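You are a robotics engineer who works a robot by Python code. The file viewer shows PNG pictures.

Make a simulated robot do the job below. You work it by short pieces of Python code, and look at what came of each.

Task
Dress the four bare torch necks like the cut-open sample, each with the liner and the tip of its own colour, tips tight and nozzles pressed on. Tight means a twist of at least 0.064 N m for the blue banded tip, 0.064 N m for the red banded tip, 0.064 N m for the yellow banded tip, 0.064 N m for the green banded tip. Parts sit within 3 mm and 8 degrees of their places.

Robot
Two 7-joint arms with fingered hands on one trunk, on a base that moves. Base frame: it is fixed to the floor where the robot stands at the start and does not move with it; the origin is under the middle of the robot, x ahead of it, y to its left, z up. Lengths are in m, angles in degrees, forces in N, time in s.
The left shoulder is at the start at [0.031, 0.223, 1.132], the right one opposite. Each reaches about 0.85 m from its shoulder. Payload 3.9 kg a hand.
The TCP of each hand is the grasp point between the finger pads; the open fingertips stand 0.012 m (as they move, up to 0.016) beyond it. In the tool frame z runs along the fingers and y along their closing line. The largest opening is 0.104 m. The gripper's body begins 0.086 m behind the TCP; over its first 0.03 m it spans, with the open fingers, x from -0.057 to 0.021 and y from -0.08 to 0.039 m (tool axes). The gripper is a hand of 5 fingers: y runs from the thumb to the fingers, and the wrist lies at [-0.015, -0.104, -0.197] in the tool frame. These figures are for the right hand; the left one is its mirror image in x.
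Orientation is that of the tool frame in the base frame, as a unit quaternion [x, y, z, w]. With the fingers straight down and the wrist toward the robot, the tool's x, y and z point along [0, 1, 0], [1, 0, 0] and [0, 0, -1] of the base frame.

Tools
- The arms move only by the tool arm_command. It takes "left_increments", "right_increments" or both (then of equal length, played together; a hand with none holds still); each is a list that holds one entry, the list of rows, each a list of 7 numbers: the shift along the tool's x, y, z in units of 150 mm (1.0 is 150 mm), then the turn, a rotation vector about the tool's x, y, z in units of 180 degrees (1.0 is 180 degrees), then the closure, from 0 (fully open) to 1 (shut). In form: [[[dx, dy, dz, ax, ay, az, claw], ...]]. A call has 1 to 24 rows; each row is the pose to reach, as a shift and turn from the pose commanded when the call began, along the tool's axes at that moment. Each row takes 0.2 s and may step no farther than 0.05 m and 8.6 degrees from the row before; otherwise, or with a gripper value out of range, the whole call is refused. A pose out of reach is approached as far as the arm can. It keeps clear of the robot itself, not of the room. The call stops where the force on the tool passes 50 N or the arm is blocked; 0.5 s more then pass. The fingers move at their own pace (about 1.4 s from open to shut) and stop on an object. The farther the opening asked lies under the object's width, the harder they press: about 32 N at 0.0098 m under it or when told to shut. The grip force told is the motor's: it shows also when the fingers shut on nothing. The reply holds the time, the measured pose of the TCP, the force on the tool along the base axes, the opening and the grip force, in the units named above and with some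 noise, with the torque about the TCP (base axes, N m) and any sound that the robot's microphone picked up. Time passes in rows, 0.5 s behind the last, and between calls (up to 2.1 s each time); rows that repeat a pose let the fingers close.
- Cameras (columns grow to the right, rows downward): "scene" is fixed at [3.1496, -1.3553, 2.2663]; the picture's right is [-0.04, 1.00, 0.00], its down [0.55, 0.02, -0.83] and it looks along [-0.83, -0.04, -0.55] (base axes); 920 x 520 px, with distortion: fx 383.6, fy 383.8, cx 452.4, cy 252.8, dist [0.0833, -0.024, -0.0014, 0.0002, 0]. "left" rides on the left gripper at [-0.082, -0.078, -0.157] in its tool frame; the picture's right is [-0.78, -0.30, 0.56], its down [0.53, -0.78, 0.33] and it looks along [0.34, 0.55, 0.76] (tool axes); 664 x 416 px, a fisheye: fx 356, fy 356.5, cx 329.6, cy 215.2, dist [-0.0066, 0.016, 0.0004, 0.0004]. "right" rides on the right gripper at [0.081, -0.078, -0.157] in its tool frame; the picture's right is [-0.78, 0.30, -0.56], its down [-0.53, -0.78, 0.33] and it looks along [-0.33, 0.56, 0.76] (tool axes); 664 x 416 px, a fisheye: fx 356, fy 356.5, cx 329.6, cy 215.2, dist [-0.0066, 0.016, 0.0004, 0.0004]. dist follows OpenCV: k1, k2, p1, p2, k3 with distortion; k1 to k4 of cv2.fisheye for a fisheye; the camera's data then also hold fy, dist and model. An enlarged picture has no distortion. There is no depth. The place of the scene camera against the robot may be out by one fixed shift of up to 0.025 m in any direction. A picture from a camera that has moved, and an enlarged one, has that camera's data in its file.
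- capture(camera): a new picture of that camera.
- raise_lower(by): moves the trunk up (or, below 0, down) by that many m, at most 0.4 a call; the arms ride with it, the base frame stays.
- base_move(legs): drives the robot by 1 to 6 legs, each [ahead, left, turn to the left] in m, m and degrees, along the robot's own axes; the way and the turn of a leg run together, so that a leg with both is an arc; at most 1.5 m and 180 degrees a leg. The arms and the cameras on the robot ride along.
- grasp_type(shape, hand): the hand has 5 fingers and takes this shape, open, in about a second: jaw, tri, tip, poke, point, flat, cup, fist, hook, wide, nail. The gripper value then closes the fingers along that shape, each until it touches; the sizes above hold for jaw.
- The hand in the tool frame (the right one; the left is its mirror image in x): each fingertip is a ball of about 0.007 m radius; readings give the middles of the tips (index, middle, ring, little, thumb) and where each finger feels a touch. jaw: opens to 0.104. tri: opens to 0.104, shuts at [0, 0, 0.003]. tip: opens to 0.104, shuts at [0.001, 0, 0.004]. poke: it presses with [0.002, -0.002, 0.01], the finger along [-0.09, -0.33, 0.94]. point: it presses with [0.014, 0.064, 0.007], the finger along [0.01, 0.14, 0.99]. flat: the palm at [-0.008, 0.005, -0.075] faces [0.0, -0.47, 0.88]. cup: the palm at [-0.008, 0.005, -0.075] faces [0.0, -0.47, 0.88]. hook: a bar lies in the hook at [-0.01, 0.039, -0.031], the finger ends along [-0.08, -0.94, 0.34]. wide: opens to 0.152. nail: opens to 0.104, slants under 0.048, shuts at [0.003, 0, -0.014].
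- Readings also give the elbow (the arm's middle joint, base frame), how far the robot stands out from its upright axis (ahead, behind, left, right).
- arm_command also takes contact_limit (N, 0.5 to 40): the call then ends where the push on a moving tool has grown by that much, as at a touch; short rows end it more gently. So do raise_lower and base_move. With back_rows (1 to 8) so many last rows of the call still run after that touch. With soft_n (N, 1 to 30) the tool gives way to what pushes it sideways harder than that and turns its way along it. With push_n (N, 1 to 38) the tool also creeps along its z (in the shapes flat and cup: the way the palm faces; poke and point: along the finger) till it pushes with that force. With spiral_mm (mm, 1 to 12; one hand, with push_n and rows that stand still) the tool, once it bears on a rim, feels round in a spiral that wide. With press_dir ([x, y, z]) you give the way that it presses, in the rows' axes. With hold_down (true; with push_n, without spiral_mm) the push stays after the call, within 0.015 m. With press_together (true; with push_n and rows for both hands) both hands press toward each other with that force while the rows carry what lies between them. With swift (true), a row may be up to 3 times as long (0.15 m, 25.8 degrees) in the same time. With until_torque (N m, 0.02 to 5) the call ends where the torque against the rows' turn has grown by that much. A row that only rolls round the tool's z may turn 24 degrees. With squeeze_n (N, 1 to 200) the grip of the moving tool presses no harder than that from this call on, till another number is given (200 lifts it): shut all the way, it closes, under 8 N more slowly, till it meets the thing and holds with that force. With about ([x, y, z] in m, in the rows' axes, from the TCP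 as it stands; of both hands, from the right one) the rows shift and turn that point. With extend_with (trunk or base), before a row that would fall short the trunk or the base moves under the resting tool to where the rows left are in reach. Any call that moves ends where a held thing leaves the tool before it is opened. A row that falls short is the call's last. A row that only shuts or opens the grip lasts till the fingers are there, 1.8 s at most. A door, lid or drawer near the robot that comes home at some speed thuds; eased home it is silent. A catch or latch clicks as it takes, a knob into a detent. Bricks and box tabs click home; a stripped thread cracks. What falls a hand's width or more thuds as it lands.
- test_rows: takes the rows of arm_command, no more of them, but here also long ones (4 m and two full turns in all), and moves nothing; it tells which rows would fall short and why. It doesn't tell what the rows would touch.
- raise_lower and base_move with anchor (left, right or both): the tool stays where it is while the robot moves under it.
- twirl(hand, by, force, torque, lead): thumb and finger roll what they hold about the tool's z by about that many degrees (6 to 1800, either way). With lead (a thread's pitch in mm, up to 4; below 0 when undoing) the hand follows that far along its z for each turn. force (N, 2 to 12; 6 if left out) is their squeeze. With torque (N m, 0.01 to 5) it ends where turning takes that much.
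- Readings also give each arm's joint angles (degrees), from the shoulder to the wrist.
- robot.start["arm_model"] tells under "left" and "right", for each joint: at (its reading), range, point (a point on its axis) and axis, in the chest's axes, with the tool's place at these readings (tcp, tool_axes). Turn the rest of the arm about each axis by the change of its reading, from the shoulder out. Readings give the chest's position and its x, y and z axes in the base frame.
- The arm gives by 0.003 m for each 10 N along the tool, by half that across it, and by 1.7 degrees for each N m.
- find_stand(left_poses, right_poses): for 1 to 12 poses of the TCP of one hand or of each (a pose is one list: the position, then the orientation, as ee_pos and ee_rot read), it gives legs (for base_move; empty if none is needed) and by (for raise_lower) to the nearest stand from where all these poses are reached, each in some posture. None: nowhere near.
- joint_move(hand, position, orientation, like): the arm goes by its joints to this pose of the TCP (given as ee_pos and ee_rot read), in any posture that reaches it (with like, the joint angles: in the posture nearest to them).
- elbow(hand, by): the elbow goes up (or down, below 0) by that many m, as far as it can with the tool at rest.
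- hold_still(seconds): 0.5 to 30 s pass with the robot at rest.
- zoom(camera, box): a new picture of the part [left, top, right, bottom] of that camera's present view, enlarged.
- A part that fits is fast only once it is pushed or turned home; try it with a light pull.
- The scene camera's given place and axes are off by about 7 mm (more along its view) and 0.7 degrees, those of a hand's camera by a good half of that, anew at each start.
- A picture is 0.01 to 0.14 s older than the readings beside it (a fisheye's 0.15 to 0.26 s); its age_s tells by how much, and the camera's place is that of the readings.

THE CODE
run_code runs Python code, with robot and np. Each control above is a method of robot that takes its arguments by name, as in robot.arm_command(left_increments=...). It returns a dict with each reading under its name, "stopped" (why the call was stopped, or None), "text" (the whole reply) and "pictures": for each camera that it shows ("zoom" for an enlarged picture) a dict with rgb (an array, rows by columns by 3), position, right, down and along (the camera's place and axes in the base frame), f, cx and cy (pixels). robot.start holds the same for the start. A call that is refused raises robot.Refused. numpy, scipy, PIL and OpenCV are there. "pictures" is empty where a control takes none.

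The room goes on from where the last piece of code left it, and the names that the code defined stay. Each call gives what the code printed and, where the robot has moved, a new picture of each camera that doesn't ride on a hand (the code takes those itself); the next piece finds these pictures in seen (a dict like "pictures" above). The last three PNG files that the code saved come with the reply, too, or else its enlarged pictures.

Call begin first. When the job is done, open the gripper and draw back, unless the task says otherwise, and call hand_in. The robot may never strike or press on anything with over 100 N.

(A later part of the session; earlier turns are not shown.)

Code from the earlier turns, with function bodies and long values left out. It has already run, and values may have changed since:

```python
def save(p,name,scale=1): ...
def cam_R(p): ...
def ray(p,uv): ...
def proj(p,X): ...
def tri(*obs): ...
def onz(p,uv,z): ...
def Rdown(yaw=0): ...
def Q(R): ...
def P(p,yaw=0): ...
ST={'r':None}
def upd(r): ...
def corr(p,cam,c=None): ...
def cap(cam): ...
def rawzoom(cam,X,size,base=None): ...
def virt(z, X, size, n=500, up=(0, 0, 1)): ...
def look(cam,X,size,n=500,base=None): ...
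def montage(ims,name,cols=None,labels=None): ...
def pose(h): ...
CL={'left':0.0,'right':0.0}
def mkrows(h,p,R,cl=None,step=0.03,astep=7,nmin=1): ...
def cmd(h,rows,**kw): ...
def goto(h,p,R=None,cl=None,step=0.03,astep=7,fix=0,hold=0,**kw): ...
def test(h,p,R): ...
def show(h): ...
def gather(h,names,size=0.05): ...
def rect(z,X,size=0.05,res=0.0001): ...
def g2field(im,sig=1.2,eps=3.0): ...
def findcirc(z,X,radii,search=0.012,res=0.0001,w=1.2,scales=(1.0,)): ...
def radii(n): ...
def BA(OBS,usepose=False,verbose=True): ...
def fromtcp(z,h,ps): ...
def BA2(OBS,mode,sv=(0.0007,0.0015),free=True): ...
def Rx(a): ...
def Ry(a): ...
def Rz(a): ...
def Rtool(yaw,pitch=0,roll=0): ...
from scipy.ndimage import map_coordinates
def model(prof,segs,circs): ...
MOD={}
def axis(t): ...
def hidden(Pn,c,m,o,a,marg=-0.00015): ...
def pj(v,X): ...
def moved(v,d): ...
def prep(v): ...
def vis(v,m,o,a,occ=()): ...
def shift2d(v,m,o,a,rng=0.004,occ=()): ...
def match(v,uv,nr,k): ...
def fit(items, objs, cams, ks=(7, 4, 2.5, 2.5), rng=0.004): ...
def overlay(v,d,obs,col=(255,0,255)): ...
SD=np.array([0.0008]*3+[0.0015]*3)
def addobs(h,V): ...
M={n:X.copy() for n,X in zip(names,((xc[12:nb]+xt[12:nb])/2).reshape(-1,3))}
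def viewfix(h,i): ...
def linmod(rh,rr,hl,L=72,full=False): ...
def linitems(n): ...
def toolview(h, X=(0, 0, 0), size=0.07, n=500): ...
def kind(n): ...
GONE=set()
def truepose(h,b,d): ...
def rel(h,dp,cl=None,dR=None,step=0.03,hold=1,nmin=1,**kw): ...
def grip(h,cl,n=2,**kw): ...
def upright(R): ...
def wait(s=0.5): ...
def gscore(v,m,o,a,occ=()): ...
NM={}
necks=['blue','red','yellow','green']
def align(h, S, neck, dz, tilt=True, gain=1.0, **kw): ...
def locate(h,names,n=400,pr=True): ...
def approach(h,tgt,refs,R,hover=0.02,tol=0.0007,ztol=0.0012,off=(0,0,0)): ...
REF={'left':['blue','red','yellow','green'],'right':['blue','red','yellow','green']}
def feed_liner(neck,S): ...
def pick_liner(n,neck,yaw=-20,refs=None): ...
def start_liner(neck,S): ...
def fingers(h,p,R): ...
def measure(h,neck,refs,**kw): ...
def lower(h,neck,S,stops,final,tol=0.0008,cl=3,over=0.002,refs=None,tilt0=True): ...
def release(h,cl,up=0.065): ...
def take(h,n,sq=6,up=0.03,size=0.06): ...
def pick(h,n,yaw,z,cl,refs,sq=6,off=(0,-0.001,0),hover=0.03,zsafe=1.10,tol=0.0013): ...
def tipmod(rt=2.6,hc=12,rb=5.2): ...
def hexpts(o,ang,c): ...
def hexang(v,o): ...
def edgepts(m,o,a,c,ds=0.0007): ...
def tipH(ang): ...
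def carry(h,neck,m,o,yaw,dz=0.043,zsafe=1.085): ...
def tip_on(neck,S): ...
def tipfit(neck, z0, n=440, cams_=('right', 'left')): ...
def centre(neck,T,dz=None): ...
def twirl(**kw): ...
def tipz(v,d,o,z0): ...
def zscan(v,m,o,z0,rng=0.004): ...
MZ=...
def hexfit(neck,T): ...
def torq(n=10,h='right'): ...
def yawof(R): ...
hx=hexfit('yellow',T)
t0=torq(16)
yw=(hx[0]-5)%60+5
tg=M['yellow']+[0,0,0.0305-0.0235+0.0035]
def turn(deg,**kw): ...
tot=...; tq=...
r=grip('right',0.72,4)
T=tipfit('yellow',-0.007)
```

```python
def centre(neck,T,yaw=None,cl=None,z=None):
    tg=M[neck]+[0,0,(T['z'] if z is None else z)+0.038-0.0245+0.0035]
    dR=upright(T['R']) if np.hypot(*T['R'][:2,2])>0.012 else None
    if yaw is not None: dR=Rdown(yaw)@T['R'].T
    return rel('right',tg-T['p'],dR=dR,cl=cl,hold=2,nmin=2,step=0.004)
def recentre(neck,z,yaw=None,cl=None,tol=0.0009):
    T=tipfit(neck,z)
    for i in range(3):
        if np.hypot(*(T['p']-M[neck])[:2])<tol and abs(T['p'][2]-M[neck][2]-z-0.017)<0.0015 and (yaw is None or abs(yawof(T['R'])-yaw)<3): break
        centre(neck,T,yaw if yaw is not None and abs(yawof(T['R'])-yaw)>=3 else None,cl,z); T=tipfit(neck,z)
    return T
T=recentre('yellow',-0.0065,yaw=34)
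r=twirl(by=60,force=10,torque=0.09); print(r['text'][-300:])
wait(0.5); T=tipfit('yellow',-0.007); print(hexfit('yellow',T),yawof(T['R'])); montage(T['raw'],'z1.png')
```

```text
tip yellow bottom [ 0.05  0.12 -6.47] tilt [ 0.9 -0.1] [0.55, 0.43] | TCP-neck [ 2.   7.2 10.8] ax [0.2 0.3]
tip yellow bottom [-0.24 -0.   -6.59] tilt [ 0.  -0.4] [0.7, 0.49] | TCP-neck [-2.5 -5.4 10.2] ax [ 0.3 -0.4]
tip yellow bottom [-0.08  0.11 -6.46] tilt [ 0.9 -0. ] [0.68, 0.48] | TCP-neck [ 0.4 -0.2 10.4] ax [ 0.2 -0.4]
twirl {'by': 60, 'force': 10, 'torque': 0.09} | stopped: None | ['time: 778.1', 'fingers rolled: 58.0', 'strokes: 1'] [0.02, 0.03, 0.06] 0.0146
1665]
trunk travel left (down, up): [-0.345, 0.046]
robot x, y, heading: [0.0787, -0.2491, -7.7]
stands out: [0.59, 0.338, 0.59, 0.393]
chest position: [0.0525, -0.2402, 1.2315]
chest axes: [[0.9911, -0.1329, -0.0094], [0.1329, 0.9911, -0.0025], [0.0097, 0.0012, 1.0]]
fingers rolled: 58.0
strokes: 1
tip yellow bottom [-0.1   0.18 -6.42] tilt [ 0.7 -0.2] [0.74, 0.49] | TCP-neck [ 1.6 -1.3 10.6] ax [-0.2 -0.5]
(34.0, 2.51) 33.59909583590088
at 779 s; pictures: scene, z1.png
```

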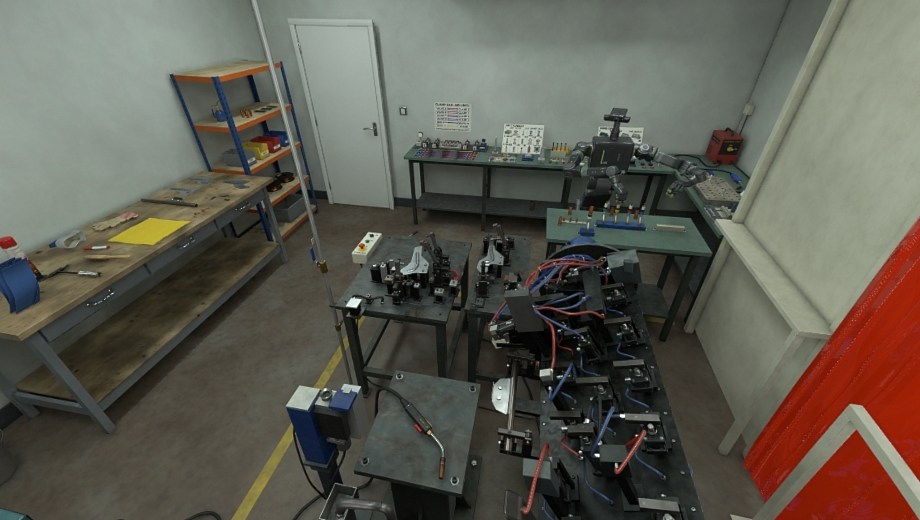

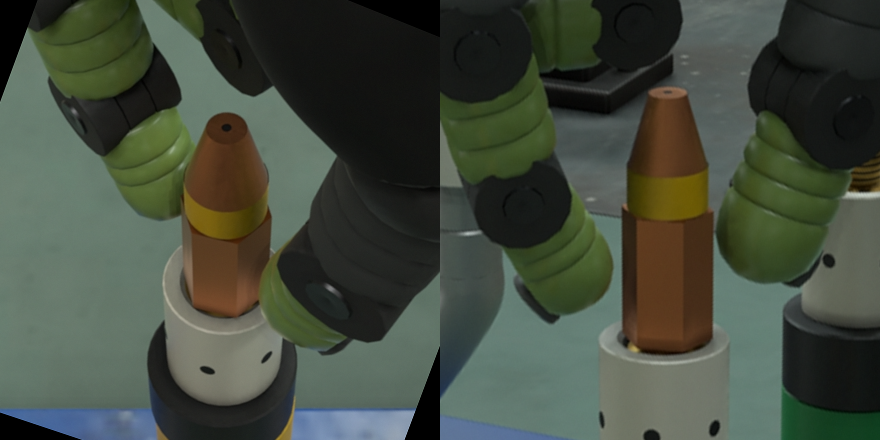

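```python
T=recentre('yellow',-0.0065,cl=0.8)
r=twirl(by=300,force=10,torque=0.09,lead=1.25)
wait(0.5); T=tipfit('yellow',-0.007); print(hexfit('yellow',T),yawof(T['R'])); montage(T['raw'],'z1.png')
```

```text
tip yellow bottom [-0.12  0.16 -6.44] tilt [ 0.6 -0.2] [0.74, 0.5] | TCP-neck [ 1.5 -1.3 10.6] ax [-0.2 -0.5]
tip yellow bottom [-0.19  0.2  -6.43] tilt [ 0.2 -0.2] [0.69, 0.43] | TCP-neck [-1.3  0.7 10.8] ax [-0.2 -0.5]
tip yellow bottom [-0.08 -0.05 -6.56] tilt [ 0.7 -0.1] [0.69, 0.47] | TCP-neck [ 0.2 -0.1 10.5] ax [-0.2 -0.4]
twirl {'by': 300, 'force': 10, 'torque': 0.09, 'lead': 1.25} | stopped: the grip shut on nothing | ['time: 811.4', 'fingers rolled: 171.0', 'strokes: 5', 'stopped: the grip shut on nothing'] [0.02, 0.04, -0.01] 0.0001
tip yellow bottom [-0.06 -0.01 -6.93] tilt [-0.2 -0. ] [0, 0.76] | TCP-neck [ 1.3 12.4 10.7] ax [-0.6  0.5]
(17.5, 0.35) 40.95901530444085
at 812 s; pictures: scene, z1.png
```

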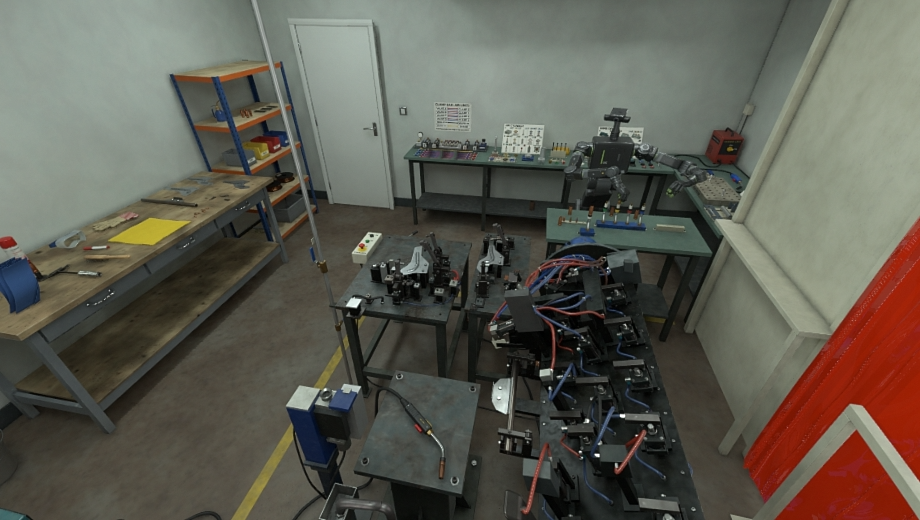

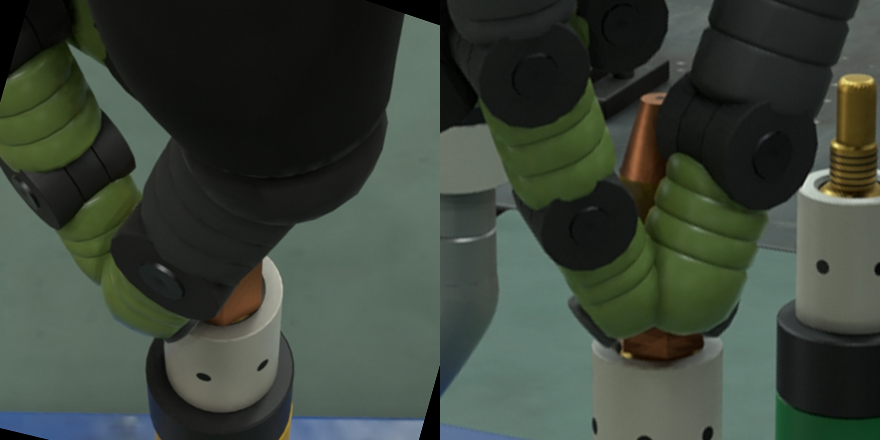

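```python
show('right')
r=grip('right',0.68,4); show('right')
rel('right',(0,0,0.04),step=0.006,contact_limit=4,hold=2); show('right')
T=tipfit('yellow',-0.007); print(hexfit('yellow',T),yawof(T['R'])); montage(T['raw'],'z1.png')
```

```text
right t 811.9 p [0.6105, -0.2901, 1.0367] q [0.415, 0.91, 0.002, -0.006] F [-2.1, 1.29, 0.11] T [0.02, 0.0, 0.0] w 0.0001 g 19.6 J [73.8, 18.2, -64.9, 85.6, 64.5, -71.3, 12.8]
right t 813.6 p [0.6108, -0.2896, 1.0357] q [0.416, 0.909, 0.0, -0.006] F [-0.48, 0.57, 0.12] T [0.01, 0.01, 0.01] w 0.0336 g 0.2 J [73.8, 18.2, -64.9, 85.6, 64.4, -71.4, 12.9]
right t 815.9 p [0.6117, -0.2909, 1.0753] q [0.416, 0.909, 0.0, -0.006] F [-0.38, 0.08, 0.15] T [0.0, 0.03, 0.0] w 0.0336 g 0.0 J [77.5, 17.5, -62.8, 84.9, 67.1, -75.2, 12.8]
tip yellow bottom [ 0.15 -0.15 -6.4 ] tilt [-0.1  0.3] [0.8, 0.43] | TCP-neck [ 2.3 11.  49.9] ax [-0.7  0.4]
(25.0, 1.74) 40.746809862738566
at 816 s; pictures: scene, z1.png
```

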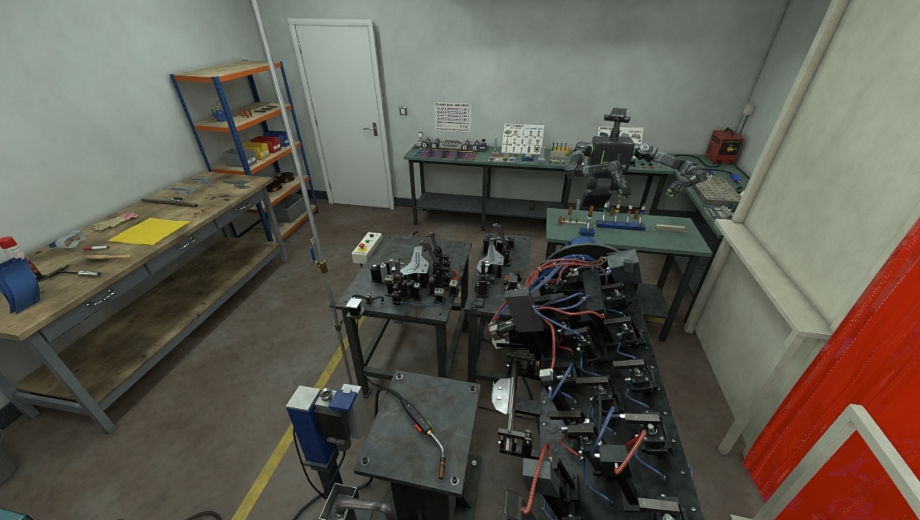

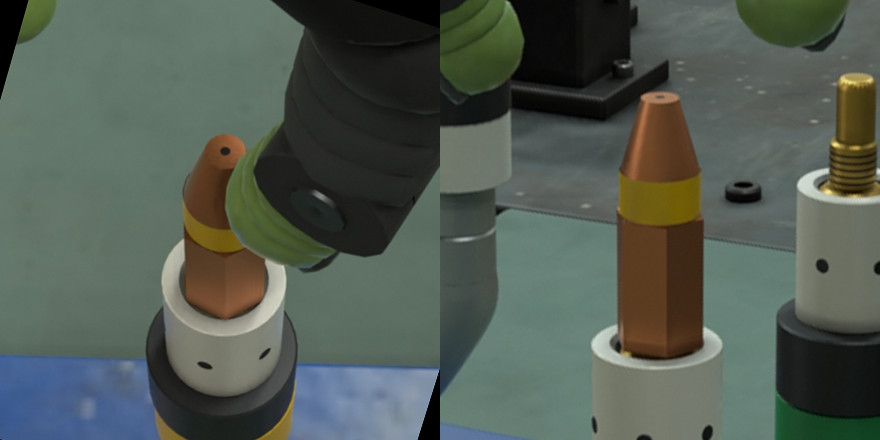

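```python
rel('right',(0,0,0.02)); 
r=upd(robot.grasp_type(shape='tri',hand='right')); CL['right']=0
def tri_on(neck,yw,z=0.0105,cl=0.74):
    R_=Rdown(yw); tg=M[neck]+[0,0,z]-R_@np.array([0,0.001,0])
    goto('right',tg+[0,0,0.05],R_,cl=cl,hold=2); T=tipfit(neck,-0.007)
    e=tg-T['p']; rel('right',[e[0],e[1],-0.02],step=0.006); T=tipfit(neck,-0.007)
    for i in range(4):
        e=tg-T['p']
        if np.hypot(*e[:2])<0.0008 and abs(e[2])<0.0015: break
        r=rel('right',e*[0.8,0.8,0.95],step=0.006,contact_limit=4,hold=1); T=tipfit(neck,-0.007)
    return T
T=tri_on('yellow',35)
r=grip('right',1.0,4,squeeze_n=12); print(r.get('right_touch'),r['right_fingertips'],r['right_finger_force'],r['right_width'])
tq=torq(8); print(0,tq[0],tq[2])
T=tipfit('yellow',-0.007); montage(T['raw'],'z1.png')
```

```text
tip yellow bottom [-0.26  0.14 -6.31] tilt [-1.7  0.4] [0.65, 0.44] | TCP-neck [-0.2 -0.9 60.4] ax [-0.   0.4]
tip yellow bottom [-0.39  0.19 -6.23] tilt [-2.   0.6] [0.64, 0.52] | TCP-neck [-1.4 -0.3 42. ] ax [-0.   0.4]
tip yellow bottom [-0.53  0.   -6.52] tilt [-2.3  0.3] [0.68, 0.46] | TCP-neck [-1.2 -0.8 12.1] ax [0.1 0.5]
tip yellow bottom [-0.24  0.05 -6.49] tilt [-0.7  0.2] [0.6, 0.49] | TCP-neck [-0.6 -0.9 11.3] ax [0.  0.4]
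[[0.0055, 0.0036, 0.004], [-0.0056, 0.0061, 0.0032], None, None, [-0.001, -0.0035, 0.0019]] [[0.0087, 0.0065, 0.0042], [-0.0085, 0.0108, 0.0036], [-0.0248, -0.0041, -0.0667], [-0.0371, -0.005, -0.0706], [0.0005, -0.0102, 0.0021]] 12.1 0.0055
0 [ 0.0112  0.0075 -0.0037] [-1.525   1.7538 -2.1025]
tip yellow bottom [ 0.06  0.06 -6.96] tilt [0.1 1.3] [0.61, 0.6] | TCP-neck [-0.8 -0.3 10.1] ax [-0.   0.4]
at 829 s; pictures: scene, z1.png
```

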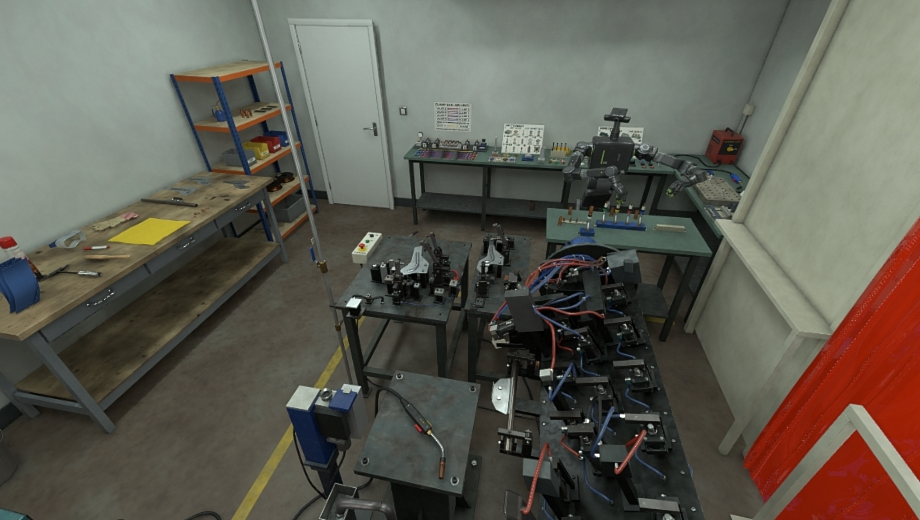

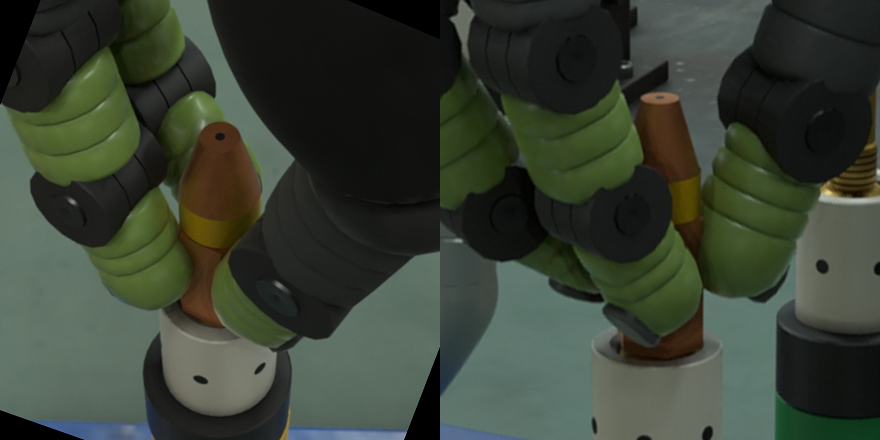

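```python
def tighten(target=0.088,sq=18,step=2,nmax=14):
    r=grip('right',1.0,3,squeeze_n=sq); tq=torq(6); print(0,tq[0],tq[2],r.get('right_touch'))
    tot=0;best=0;log=[]
    for i in range(nmax):
        r=turn(step); tot+=step; tq=torq(8); tc=r.get('right_touch')
        print(tot,'Tz %.3f'%tq[0][2],'F',np.round(tq[2],1),[None if t is None else np.round(np.array(t)*1000,1).tolist() for t in (tc or [])],r['right_finger_force'],[l for l in r['text'].split('\n') if 'sound' in l or 'heard' in l])
        log.append(tq[0][2])
        if tq[0][2]>target:
            t2=torq(12); print('  again Tz %.3f'%t2[0][2])
            if (t2[0][2]*12+tq[0][2]*8)/20>target-0.004: break
        if tq[0][2]<best-0.03 or np.linalg.norm(tq[2][:2])>8 or tc is None: print('slip'); break
        best=max(best,tq[0][2])
    return log
log=tighten()
T=tipfit('yellow',-0.007); ims=T['raw']
r=grip('right',0.72,4); wait(0.5); T=tipfit('yellow',-0.007); print(hexfit('yellow',T),yawof(T['R'])); montage(ims+T['raw'],'z1.png')
```

```text
0 [ 0.0033 -0.0133  0.0283] [-2.8433  2.8317 -2.12  ] [[0.004, 0.0029, 0.0025], [-0.0071, 0.0067, 0.005], None, None, [-0.0017, -0.0044, 0.0028]]
2 Tz 0.059 F [-4.3 -1.   0.1] [[3.9, 4.8, 4.1], [-7.3, 9.3, 4.4], None, None, [-2.0, -2.6, 1.6]] 18.2 []
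4 Tz 0.099 F [-4.3 -4.6 -0.3] [[8.2, 4.4, 2.0], [-5.5, 4.0, 6.3], None, None, [2.2, -1.1, 2.0]] 18.7 []
  again Tz 0.101
tip yellow bottom [ 0.12 -0.01 -6.88] tilt [0.3 0.1] [0.91, 0.88] | TCP-neck [-2.  -3.9 10.9] ax [ 0.1 -0.4]
tip yellow bottom [-0.19  0.03 -6.55] tilt [-0.3  0. ] [0.58, 0.45] | TCP-neck [-1.9 -3.2  9.6] ax [-0. -0.]
(22.5, 2.12) 31.20061775934527
at 853 s; pictures: scene, z1.png
```

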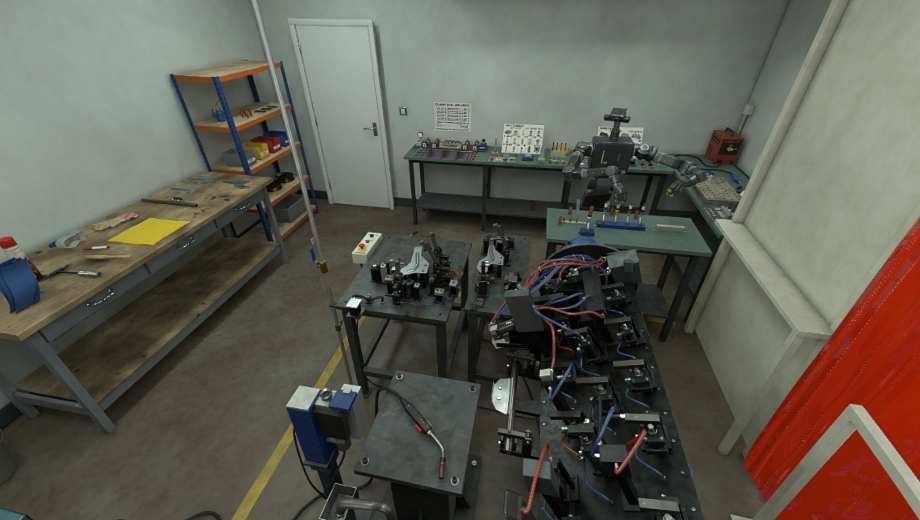

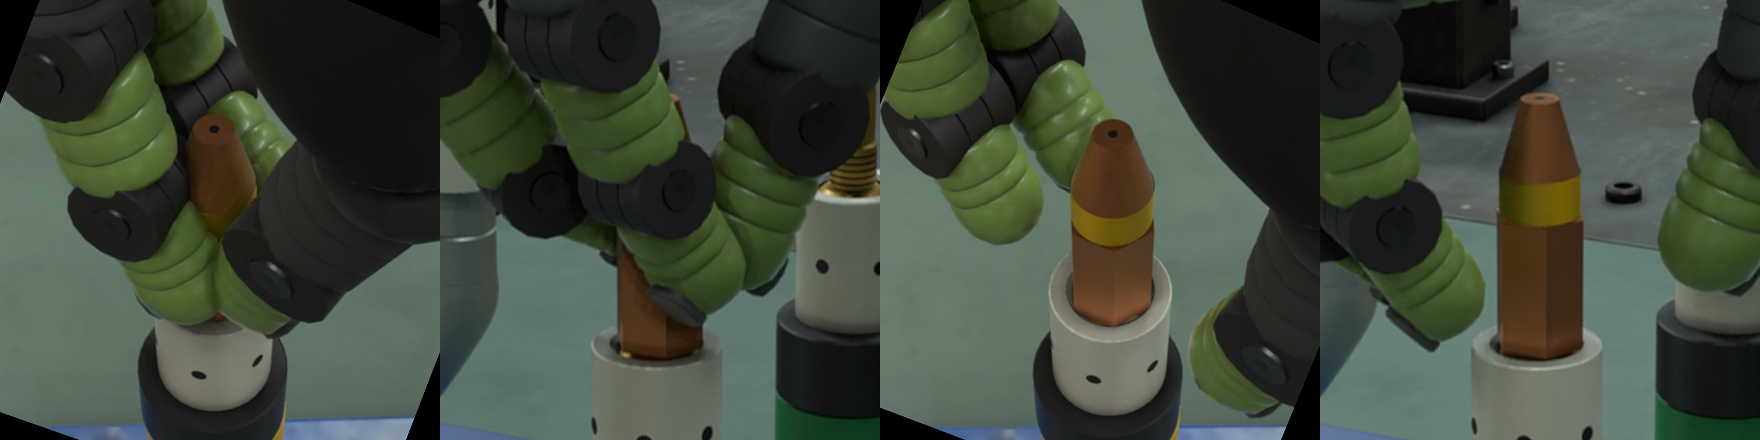

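```python
MOD['neckT']=model([(30.5,2.9),(18.5,6.05),(12.5,6.05),(12.49,6.9),(-8,6.9),(-8.01,9.7),(-32,9.7),(-32.01,13),(-46,13),(-46.01,12.6),(-61,12.6),(-61.01,8.5),(-70,8.5)],
   [(-47,12.6,-60,12.6),(-33,13,-45,13)],[(-61,12.6,'front'),(-46,13,'front')])
NM['yellow']=MOD['neckT']
rel('right',(0,0,0.08),step=0.008,contact_limit=4)
r=upd(robot.grasp_type(shape='tip',hand='right')); CL['right']=0
def get_tip(n,neck,refs):
    L=pick('right',n,20,0.878,0.77,refs,off=(0.0005,0,0),hover=0.035,zsafe=1.105,tol=0.0008)
    r=grip('right',1.0,3,squeeze_n=8); print(r.get('right_touch'),r['right_finger_force'],r['right_width'],r['right_mean force'])
    ims=[look('right',M[n]-[0,0,0.02],0.06,440)]
    r=rel('right',(0,0,0.03),step=0.004); GONE.add(n); print(r.get('right_touch'))
    S=carry('right',neck,tipH(20),[0.0005,0,-0.0185],20,dz=0.046,zsafe=1.105)
    return S,ims+S['ims']
S,ims=get_tip('tipB','blue',['tipG','tipR','green','noz3']); montage(ims,'z1.png')
```

```text
locate right [('tipB', 0.81), ('tipG', 0.51), ('tipR', 0.8)] d [ 0.1 -1.5  0.3] true [ 0.5756 -0.5558  0.913 ] ax [-0.26  0.65]
locate right [('tipB', 0.78), ('tipG', 0.0), ('tipR', 0.81)] d [-1.2 -1.5  0.1] true [ 0.5762 -0.5595  0.8829] ax [-0.27  0.63]
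locate right [('tipB', 0.74), ('tipG', 0.04), ('tipR', 0.75)] d [-0.3 -1.6  1.5] true [ 0.5764 -0.5576  0.8785] ax [-0.17  0.35]
approach err [-0.05 -0.17 -0.53]
right t 868.6 p [0.5775, -0.5579, 0.8769] q [0.575, 0.818, -0.001, -0.001] F [0.2, 1.2, 0.0] T [-0.02, -0.01, 0.01] w 0.0223 g 0.0 J [50.7, 50.0, -60.4, 91.2, 59.8, -51.3, 9.8]
None
[[0.0007, 0.0061, 0.0045], None, None, None, [-0.0003, -0.0054, 0.0032]] 7.7 0.0076 [-0.05, 0.04, 0.05]
[[0.0006, 0.006, 0.0039], None, None, None, [0.0006, -0.0067, 0.0029]]
right t 880.6 p [0.637, -0.1463, 1.0691] q [0.571, 0.821, -0.001, 0.0] F [0.02, 0.08, -0.1] T [0.02, 0.0, 0.02] w 0.0075 g 7.8 J [91.3, -5.8, -83.8, 65.5, 61.9, -69.3, 46.9]
refs [('r', 'blue', 0.77), ('r', 'red', 0.86), ('l', 'blue', 0.84), ('l', 'red', 0.91), ('l', 'yellow', 0.61), ('l', 'green', 0.84)] held [0.5, 0.69] | bottom-neck [-3.02 -2.11 23.26] tilt [3.19 0.35] | in tool [  0.6   0.8 -17.4] [-1.   3.5]
refs [('r', 'blue', 0.8), ('r', 'red', 0.85), ('l', 'blue', 0.84), ('l', 'red', 0.91), ('l', 'yellow', 0.61), ('l', 'green', 0.84)] held [0.47, 0.7] | bottom-neck [-2.95 -2.19 23.25] tilt [3.13 0.4 ] | in tool [  0.6   0.8 -17.3] [-0.9  3.4]
at 881 s; pictures: scene, z1.png
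```

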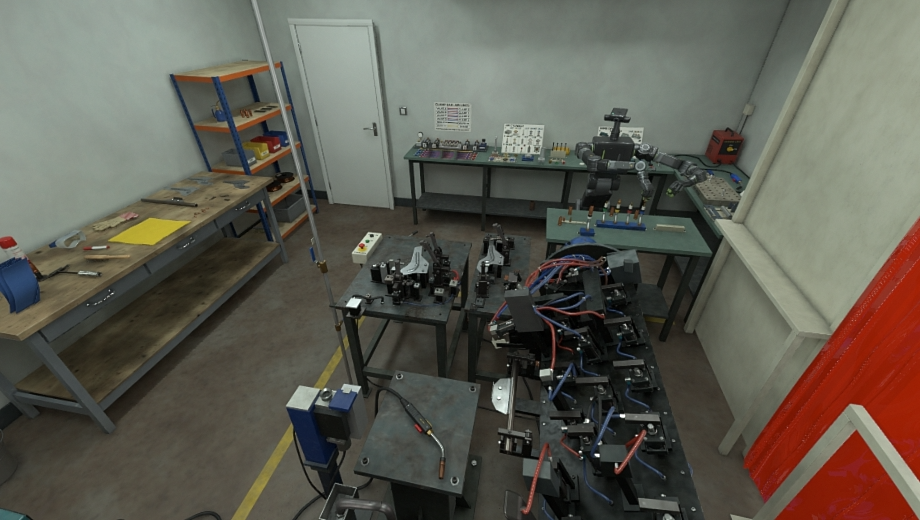

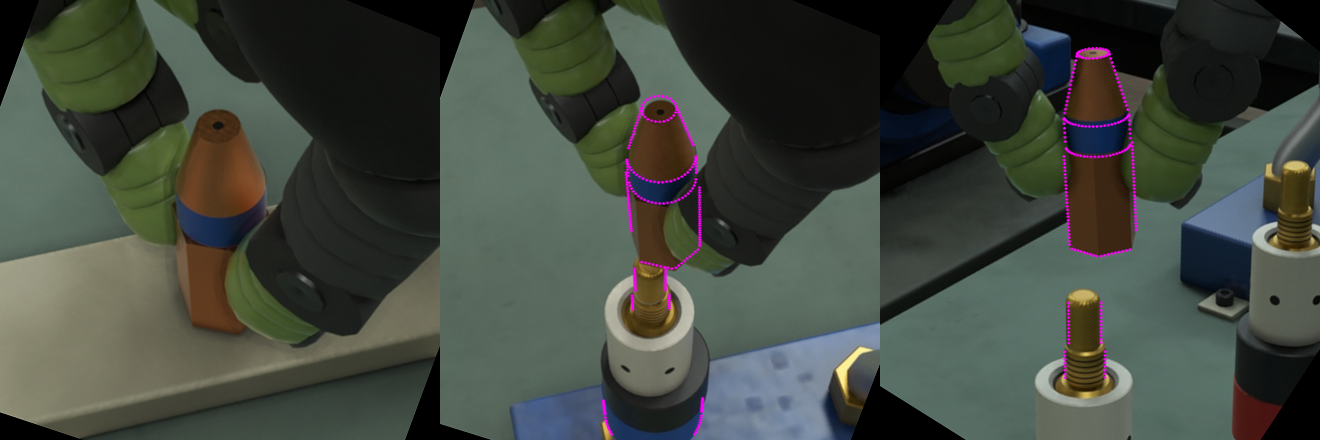

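```python
def start_tip(neck,S):
    S=tip_on(neck,S); ims=S['ims'][1:]
    e=S['bot']-M[neck]
    if e[2]>-0.0015:
        r=rel('right',[0,0,-0.003],step=0.0008,contact_limit=2.5,hold=2); show('right'); S=measure('right',neck,REF,n=440,size=0.07); e=S['bot']-M[neck]
    if not(e[2]<-0.001 and np.hypot(*e[:2])<0.0008): return None,ims+S['ims']
    twirl(by=360,force=5,torque=0.05,lead=1.25); CL['right']=0.82
    T=tipfit(neck,-0.003); return T,ims+T['ims']
T,ims=start_tip('blue',S); montage(ims,'z1.png')
```

```text
refs [('r', 'blue', 0.77), ('r', 'red', 0.86), ('l', 'blue', 0.83), ('l', 'red', 0.9), ('l', 'yellow', 0.64), ('l', 'green', 0.88)] held [0.62, 0.67] | bottom-neck [ 1.03  0.27 19.2 ] tilt [ 0.41 -1.14] | in tool [  0.1   0.6 -17. ] [-1.9  3.3]
refs [('r', 'blue', 0.89), ('r', 'red', 0.85), ('l', 'blue', 0.8), ('l', 'red', 0.89), ('l', 'yellow', 0.63), ('l', 'green', 0.84)] held [0.53, 0.71] | bottom-neck [-0.    0.15 16.18] tilt [ 0.03 -0.04] | in tool [  0.7   0.7 -17.5] [-1.   3.4]
right t 883.1 p [0.6372, -0.1443, 1.0471] q [0.572, 0.82, 0.017, 0.021] F [0.1, -0.4, 0.6] T [-0.04, 0.05, 0.0] w 0.0075 g 7.7 J [89.1, -4.8, -85.9, 69.0, 56.5, -66.7, 51.1]
refs [('r', 'blue', 0.92), ('r', 'red', 0.82), ('l', 'blue', 0.94), ('l', 'red', 0.87), ('l', 'yellow', 0.6), ('l', 'green', 0.84)] held [0.66, 0.7] | bottom-neck [-1.09 -0.27  3.84] tilt [ 0.08 -0.28] | in tool [  0.2   0.8 -16.4] [-1.2  3.3]
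STOPPED right stopped in row 6 (right hand): the force on the tool changed by as much as was asked; the commanded pose now lies on the row's line, as far along as the tool got
right t 884.8 p [0.6379, -0.1445, 1.0434] q [0.571, 0.82, 0.017, 0.02] F [0.0, -1.1, 1.4] T [0.02, -0.01, 0.01] w 0.0069 g 7.7 J [88.5, -4.8, -85.9, 68.6, 56.1, -66.3, 50.8]
refs [('r', 'blue', 0.95), ('r', 'red', 0.86), ('l', 'blue', 0.94), ('l', 'red', 0.9), ('l', 'yellow', 0.59), ('l', 'green', 0.88)] held [0.67, 0.65] | bottom-neck [ 0.11 -0.32 -2.33] tilt [ 0.05 -0.05] | in tool [  0.4   0.7 -17.3] [-0.8  3.3]
twirl {'by': 360, 'force': 5, 'torque': 0.05, 'lead': 1.25} | stopped: None | ['time: 903.3', 'fingers rolled: 368.0', 'strokes: 9'] [-0.02, 0.02, 0.01] 0.0121
tip blue bottom [-2.63  2.61 -1.86] tilt [-1.7  0. ] [0.2, 0.19] | TCP-neck [-0.5  1.4 14.7] ax [ 4.5 -1.2]
at 903 s; pictures: scene, z1.png
```

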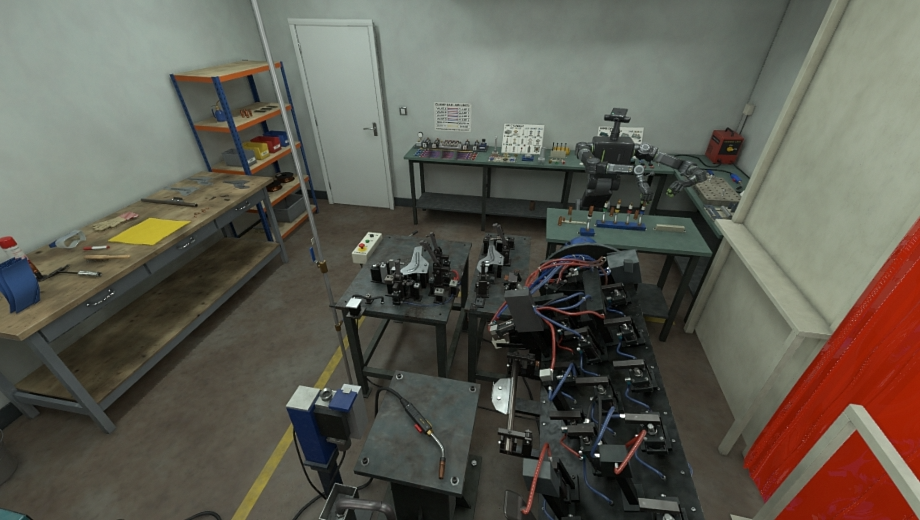

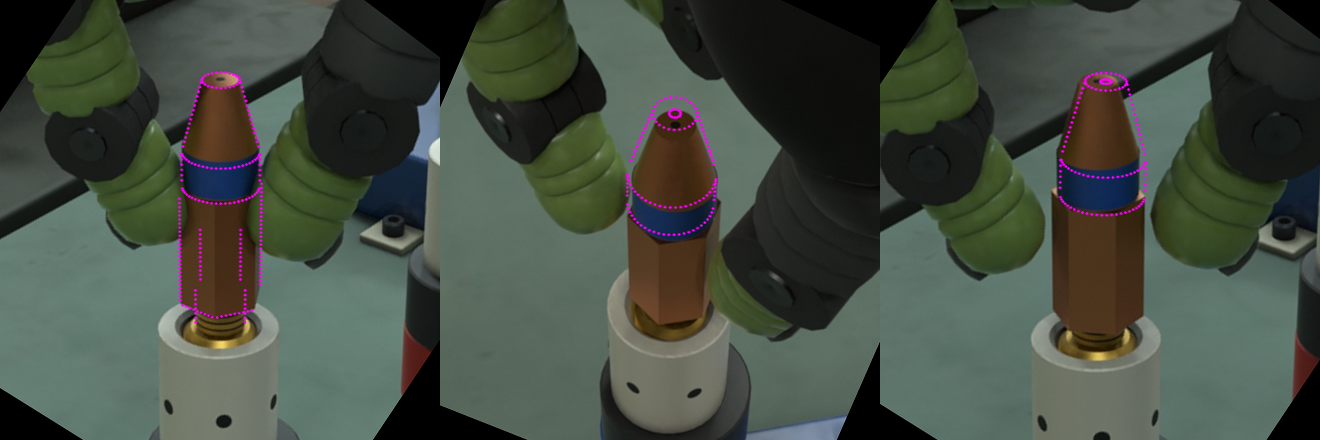

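```python
NM['blue']=MOD['neckT']
T=tipfit('blue',-0.0033); ims=T['ims']
def run_down(neck,T):
    z=T['z']
    T=recentre(neck,z,yaw=20 if abs(yawof(T['R'])-20)>8 else None,cl=0.8)
    if np.hypot(*T['R'][:2,2])>0.015:
        centre(neck,T,cl=0.8); T=recentre(neck,z,cl=0.8)
    for i in range(4):
        n=max(200,min(720,(T['z']+0.0066)/0.00125*360*1.1+60))
        r=twirl(by=float(n),force=5,torque=0.04,lead=1.25); z0=T['z']; T=tipfit(neck,max(-0.0066,z0-n/360*0.0011))
        if r['stopped'] or T['z']<-0.0062: break
        T=recentre(neck,T['z'],cl=0.8)
    return T
if abs(T['z']+0.0032)<0.001:
    T=run_down('blue',T); ims+=T['ims']; print(hexfit('blue',T))
montage(ims,'z1.png')
```

```text
tip blue bottom [-1.84  3.6  -2.27] tilt [-0.3  2.5] [0.27, 0.46] | TCP-neck [-0.3  1.7 14.7] ax [ 4.5 -1.4]
tip blue bottom [-1.37  2.76 -2.7 ] tilt [0.1 0.3] [0.16, 0.57] | TCP-neck [-0.4  1.7 14.7] ax [ 4.5 -1.4]
tip blue bottom [-1.91  2.81 -1.72] tilt [-0.5 -0.1] [0.16, 0.4] | TCP-neck [ 0.2  0.2 15.2] ax [0.  0.1]
twirl {'by': 720.0, 'force': 5, 'torque': 0.04, 'lead': 1.25} | stopped: None | ['time: 940.8', 'fingers rolled: 725.0', 'strokes: 17'] [0.02, -0.05, 0.02] 0.0124
tip blue bottom [-1.79  2.44 -4.78] tilt [-0.3 -0.8] [0.13, 0.45] | TCP-neck [ 0.  -0.4 13. ] ax [-0.1  0. ]
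tip blue bottom [-1.84  2.52 -4.82] tilt [-0.3 -0.6] [0.16, 0.42] | TCP-neck [ 0.  -0.4 13. ] ax [-0.1  0. ]
twirl {'by': 622.5163847308633, 'force': 5, 'torque': 0.04, 'lead': 1.25} | stopped: the twist at the wrist rose to the torque asked for | ['time: 962.0', 'fingers rolled: 152.0', 'strokes: 4', 'stopped: the twist at the wrist rose to the torque asked for'] [0.02, -0.03, -0.02] 0.033
tip blue bottom [-3.6   3.77 -4.69] tilt [-8.3  1.8] [0.37, 0.4] | TCP-neck [ 0.4  2.2 12.8] ax [-0.2  0.6]
(35.5, 2.1)
at 962 s; pictures: scene, z1.png
```

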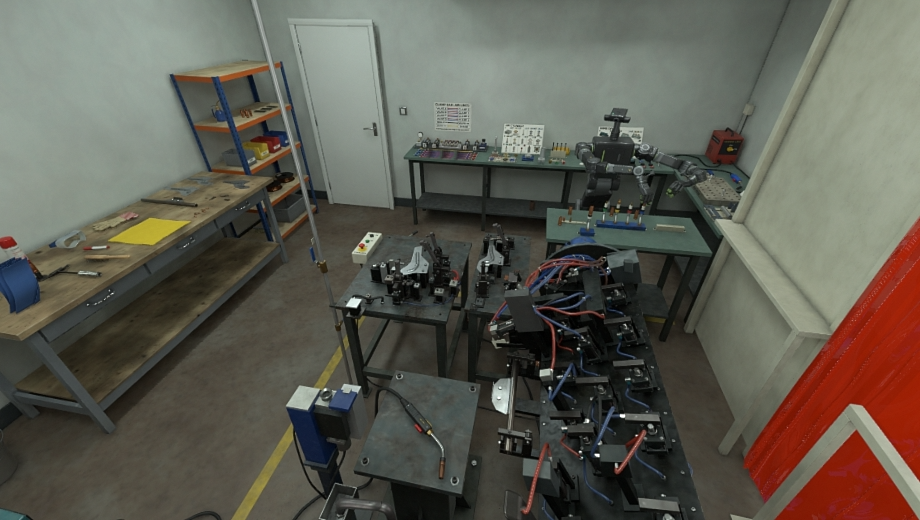

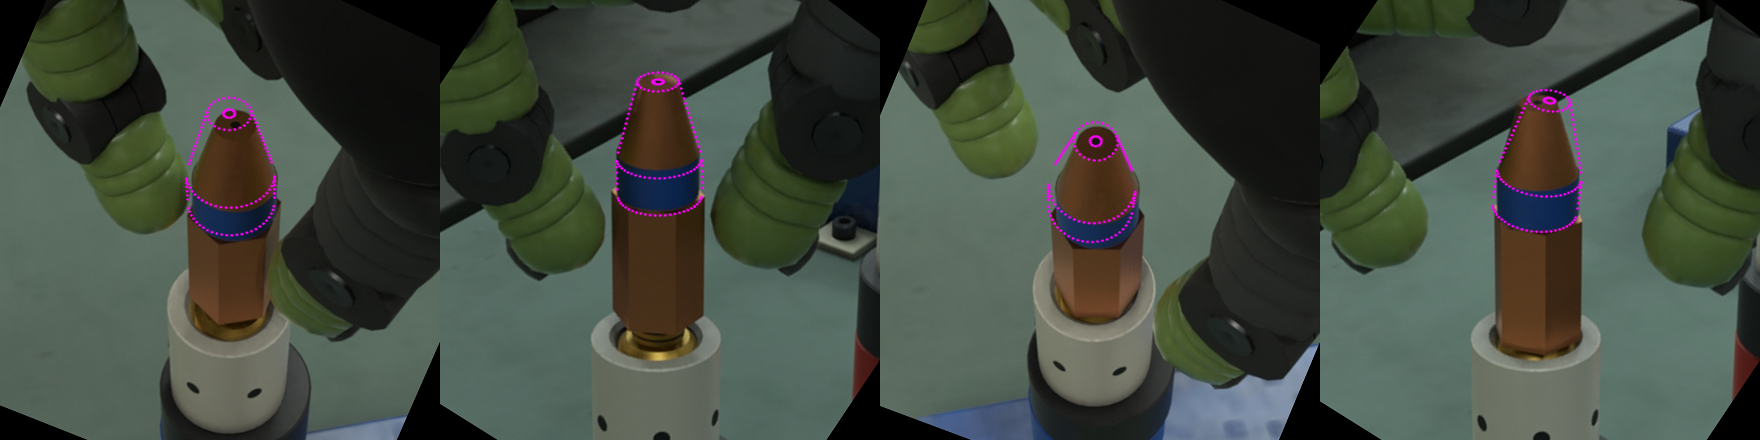

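```python
def heights(neck,cam='left',d=None,keys=('ring','d','tip'),b=None,o=None,n=560):
    o=M[neck] if o is None else o
    v=look(cam,o+[0,0,-0.012],0.115,n,b); prep(v); vv=moved(v,np.zeros(6) if d is None else d)
    sh,sc=shift2d(vv,MOD['stack'],o,np.array([0,0,1.]),0.002 if d is not None else 0.005); vv['cx']+=sh[0]; vv['cy']+=sh[1]
    Z={'ring':(-0.032,0.002),'d':(-0.008,0.003),'tip':(0.033,0.005),'noz':(0.036,0.006)}
    res={k:zscan(vv,MZ[k],o,*Z[k]) for k in keys}; res={k:(float(a),b_) for k,(a,b_) in res.items()}
    print(neck,round(sc,2),res)
    return res,overlay(vv,np.zeros(6),[dict(m=MZ[k],o=o+[0,0,res[k][0]/1000]) for k in keys])
def tipfit(neck,z0,n=440,cams_=('right','left')):
    items=[]; objs={}; cams={c:dict(d=np.zeros(6),sd=SD) for c in cams_}; B={c:cap(c) for c in cams_}
    p,R=truepose('right',B['right'],np.zeros(6)); fo=fingers('right',p,R)
    for c in cams_:
        for q in necks:
            v=look(c,M[q]-[0,0,0.028],0.08,400,B[c])
            if v is not None: objs[q]=dict(m=NM[q],o=M[q],occ=fo,rng=0.004); items.append((v,c,q))
    info=fit(items,objs,cams); keep=[i for i,f in zip(items,info) if f[2]>0.5]; cams={c:dict(d=np.zeros(6),sd=SD) for c in cams_}; fit(keep,objs,cams)
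    p,R=truepose('right',B['right'],cams['right']['d'])
    HV=[look(c,M[neck]+[0,0,0.012],0.065,n,B[c]) for c in cams_]; zz=[]
    for v in HV:
        prep(v); zz.append(zscan(moved(v,cams[v['cam']]['d']),MZ['tip'],M[neck],0.0335,0.005))
    z=zz[1][0]/1000-0.037 if zz[1][1]>0.15 else zz[0][0]/1000-0.037
    print('tip',neck,'top',[(float(a),b) for a,b in zz],'z %.1f'%(z*1000),[i[2] for i in info],'| TCP-neck',np.round((p-M[neck])*1000,1),'ax',np.round(np.degrees(R[:2,2]),1))
    return dict(z=z,p=p,R=R,ims=[overlay(v,cams[v['cam']]['d'],[dict(m=MZ['tip'],o=M[neck]+[0,0,z+0.037])]) for v in HV],raw=HV,d={c:cams[c]['d'] for c in cams_})
rel('right',(0,0,0.07),cl=0.7,step=0.008,contact_limit=4,hold=2)
T=tipfit('blue',-0.0065)
montage([heights('blue',d=T['d']['left'])[1],heights('yellow',d=T['d']['left'])[1],T['ims'][0]],'z1.png'); print(hexfit('blue',T))
```

```text
tip blue top [(28.8, 0.25), (31.0, 0.59)] z -6.0 [0.86, 0.81, 0.62, 0.83, 0.57, 0.88] | TCP-neck [-3.   3.9 83.2] ax [-0.1  0.9]
blue 0.7 {'ring': (-31.2, 0.84), 'd': (-8.1, 0.68), 'tip': (30.7, 0.63)}
yellow 0.74 {'ring': (-31.5, 0.81), 'd': (-8.4, 0.61), 'tip': (30.7, 0.52)}
(37.0, 2.64)
at 966 s; pictures: scene, z1.png
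```

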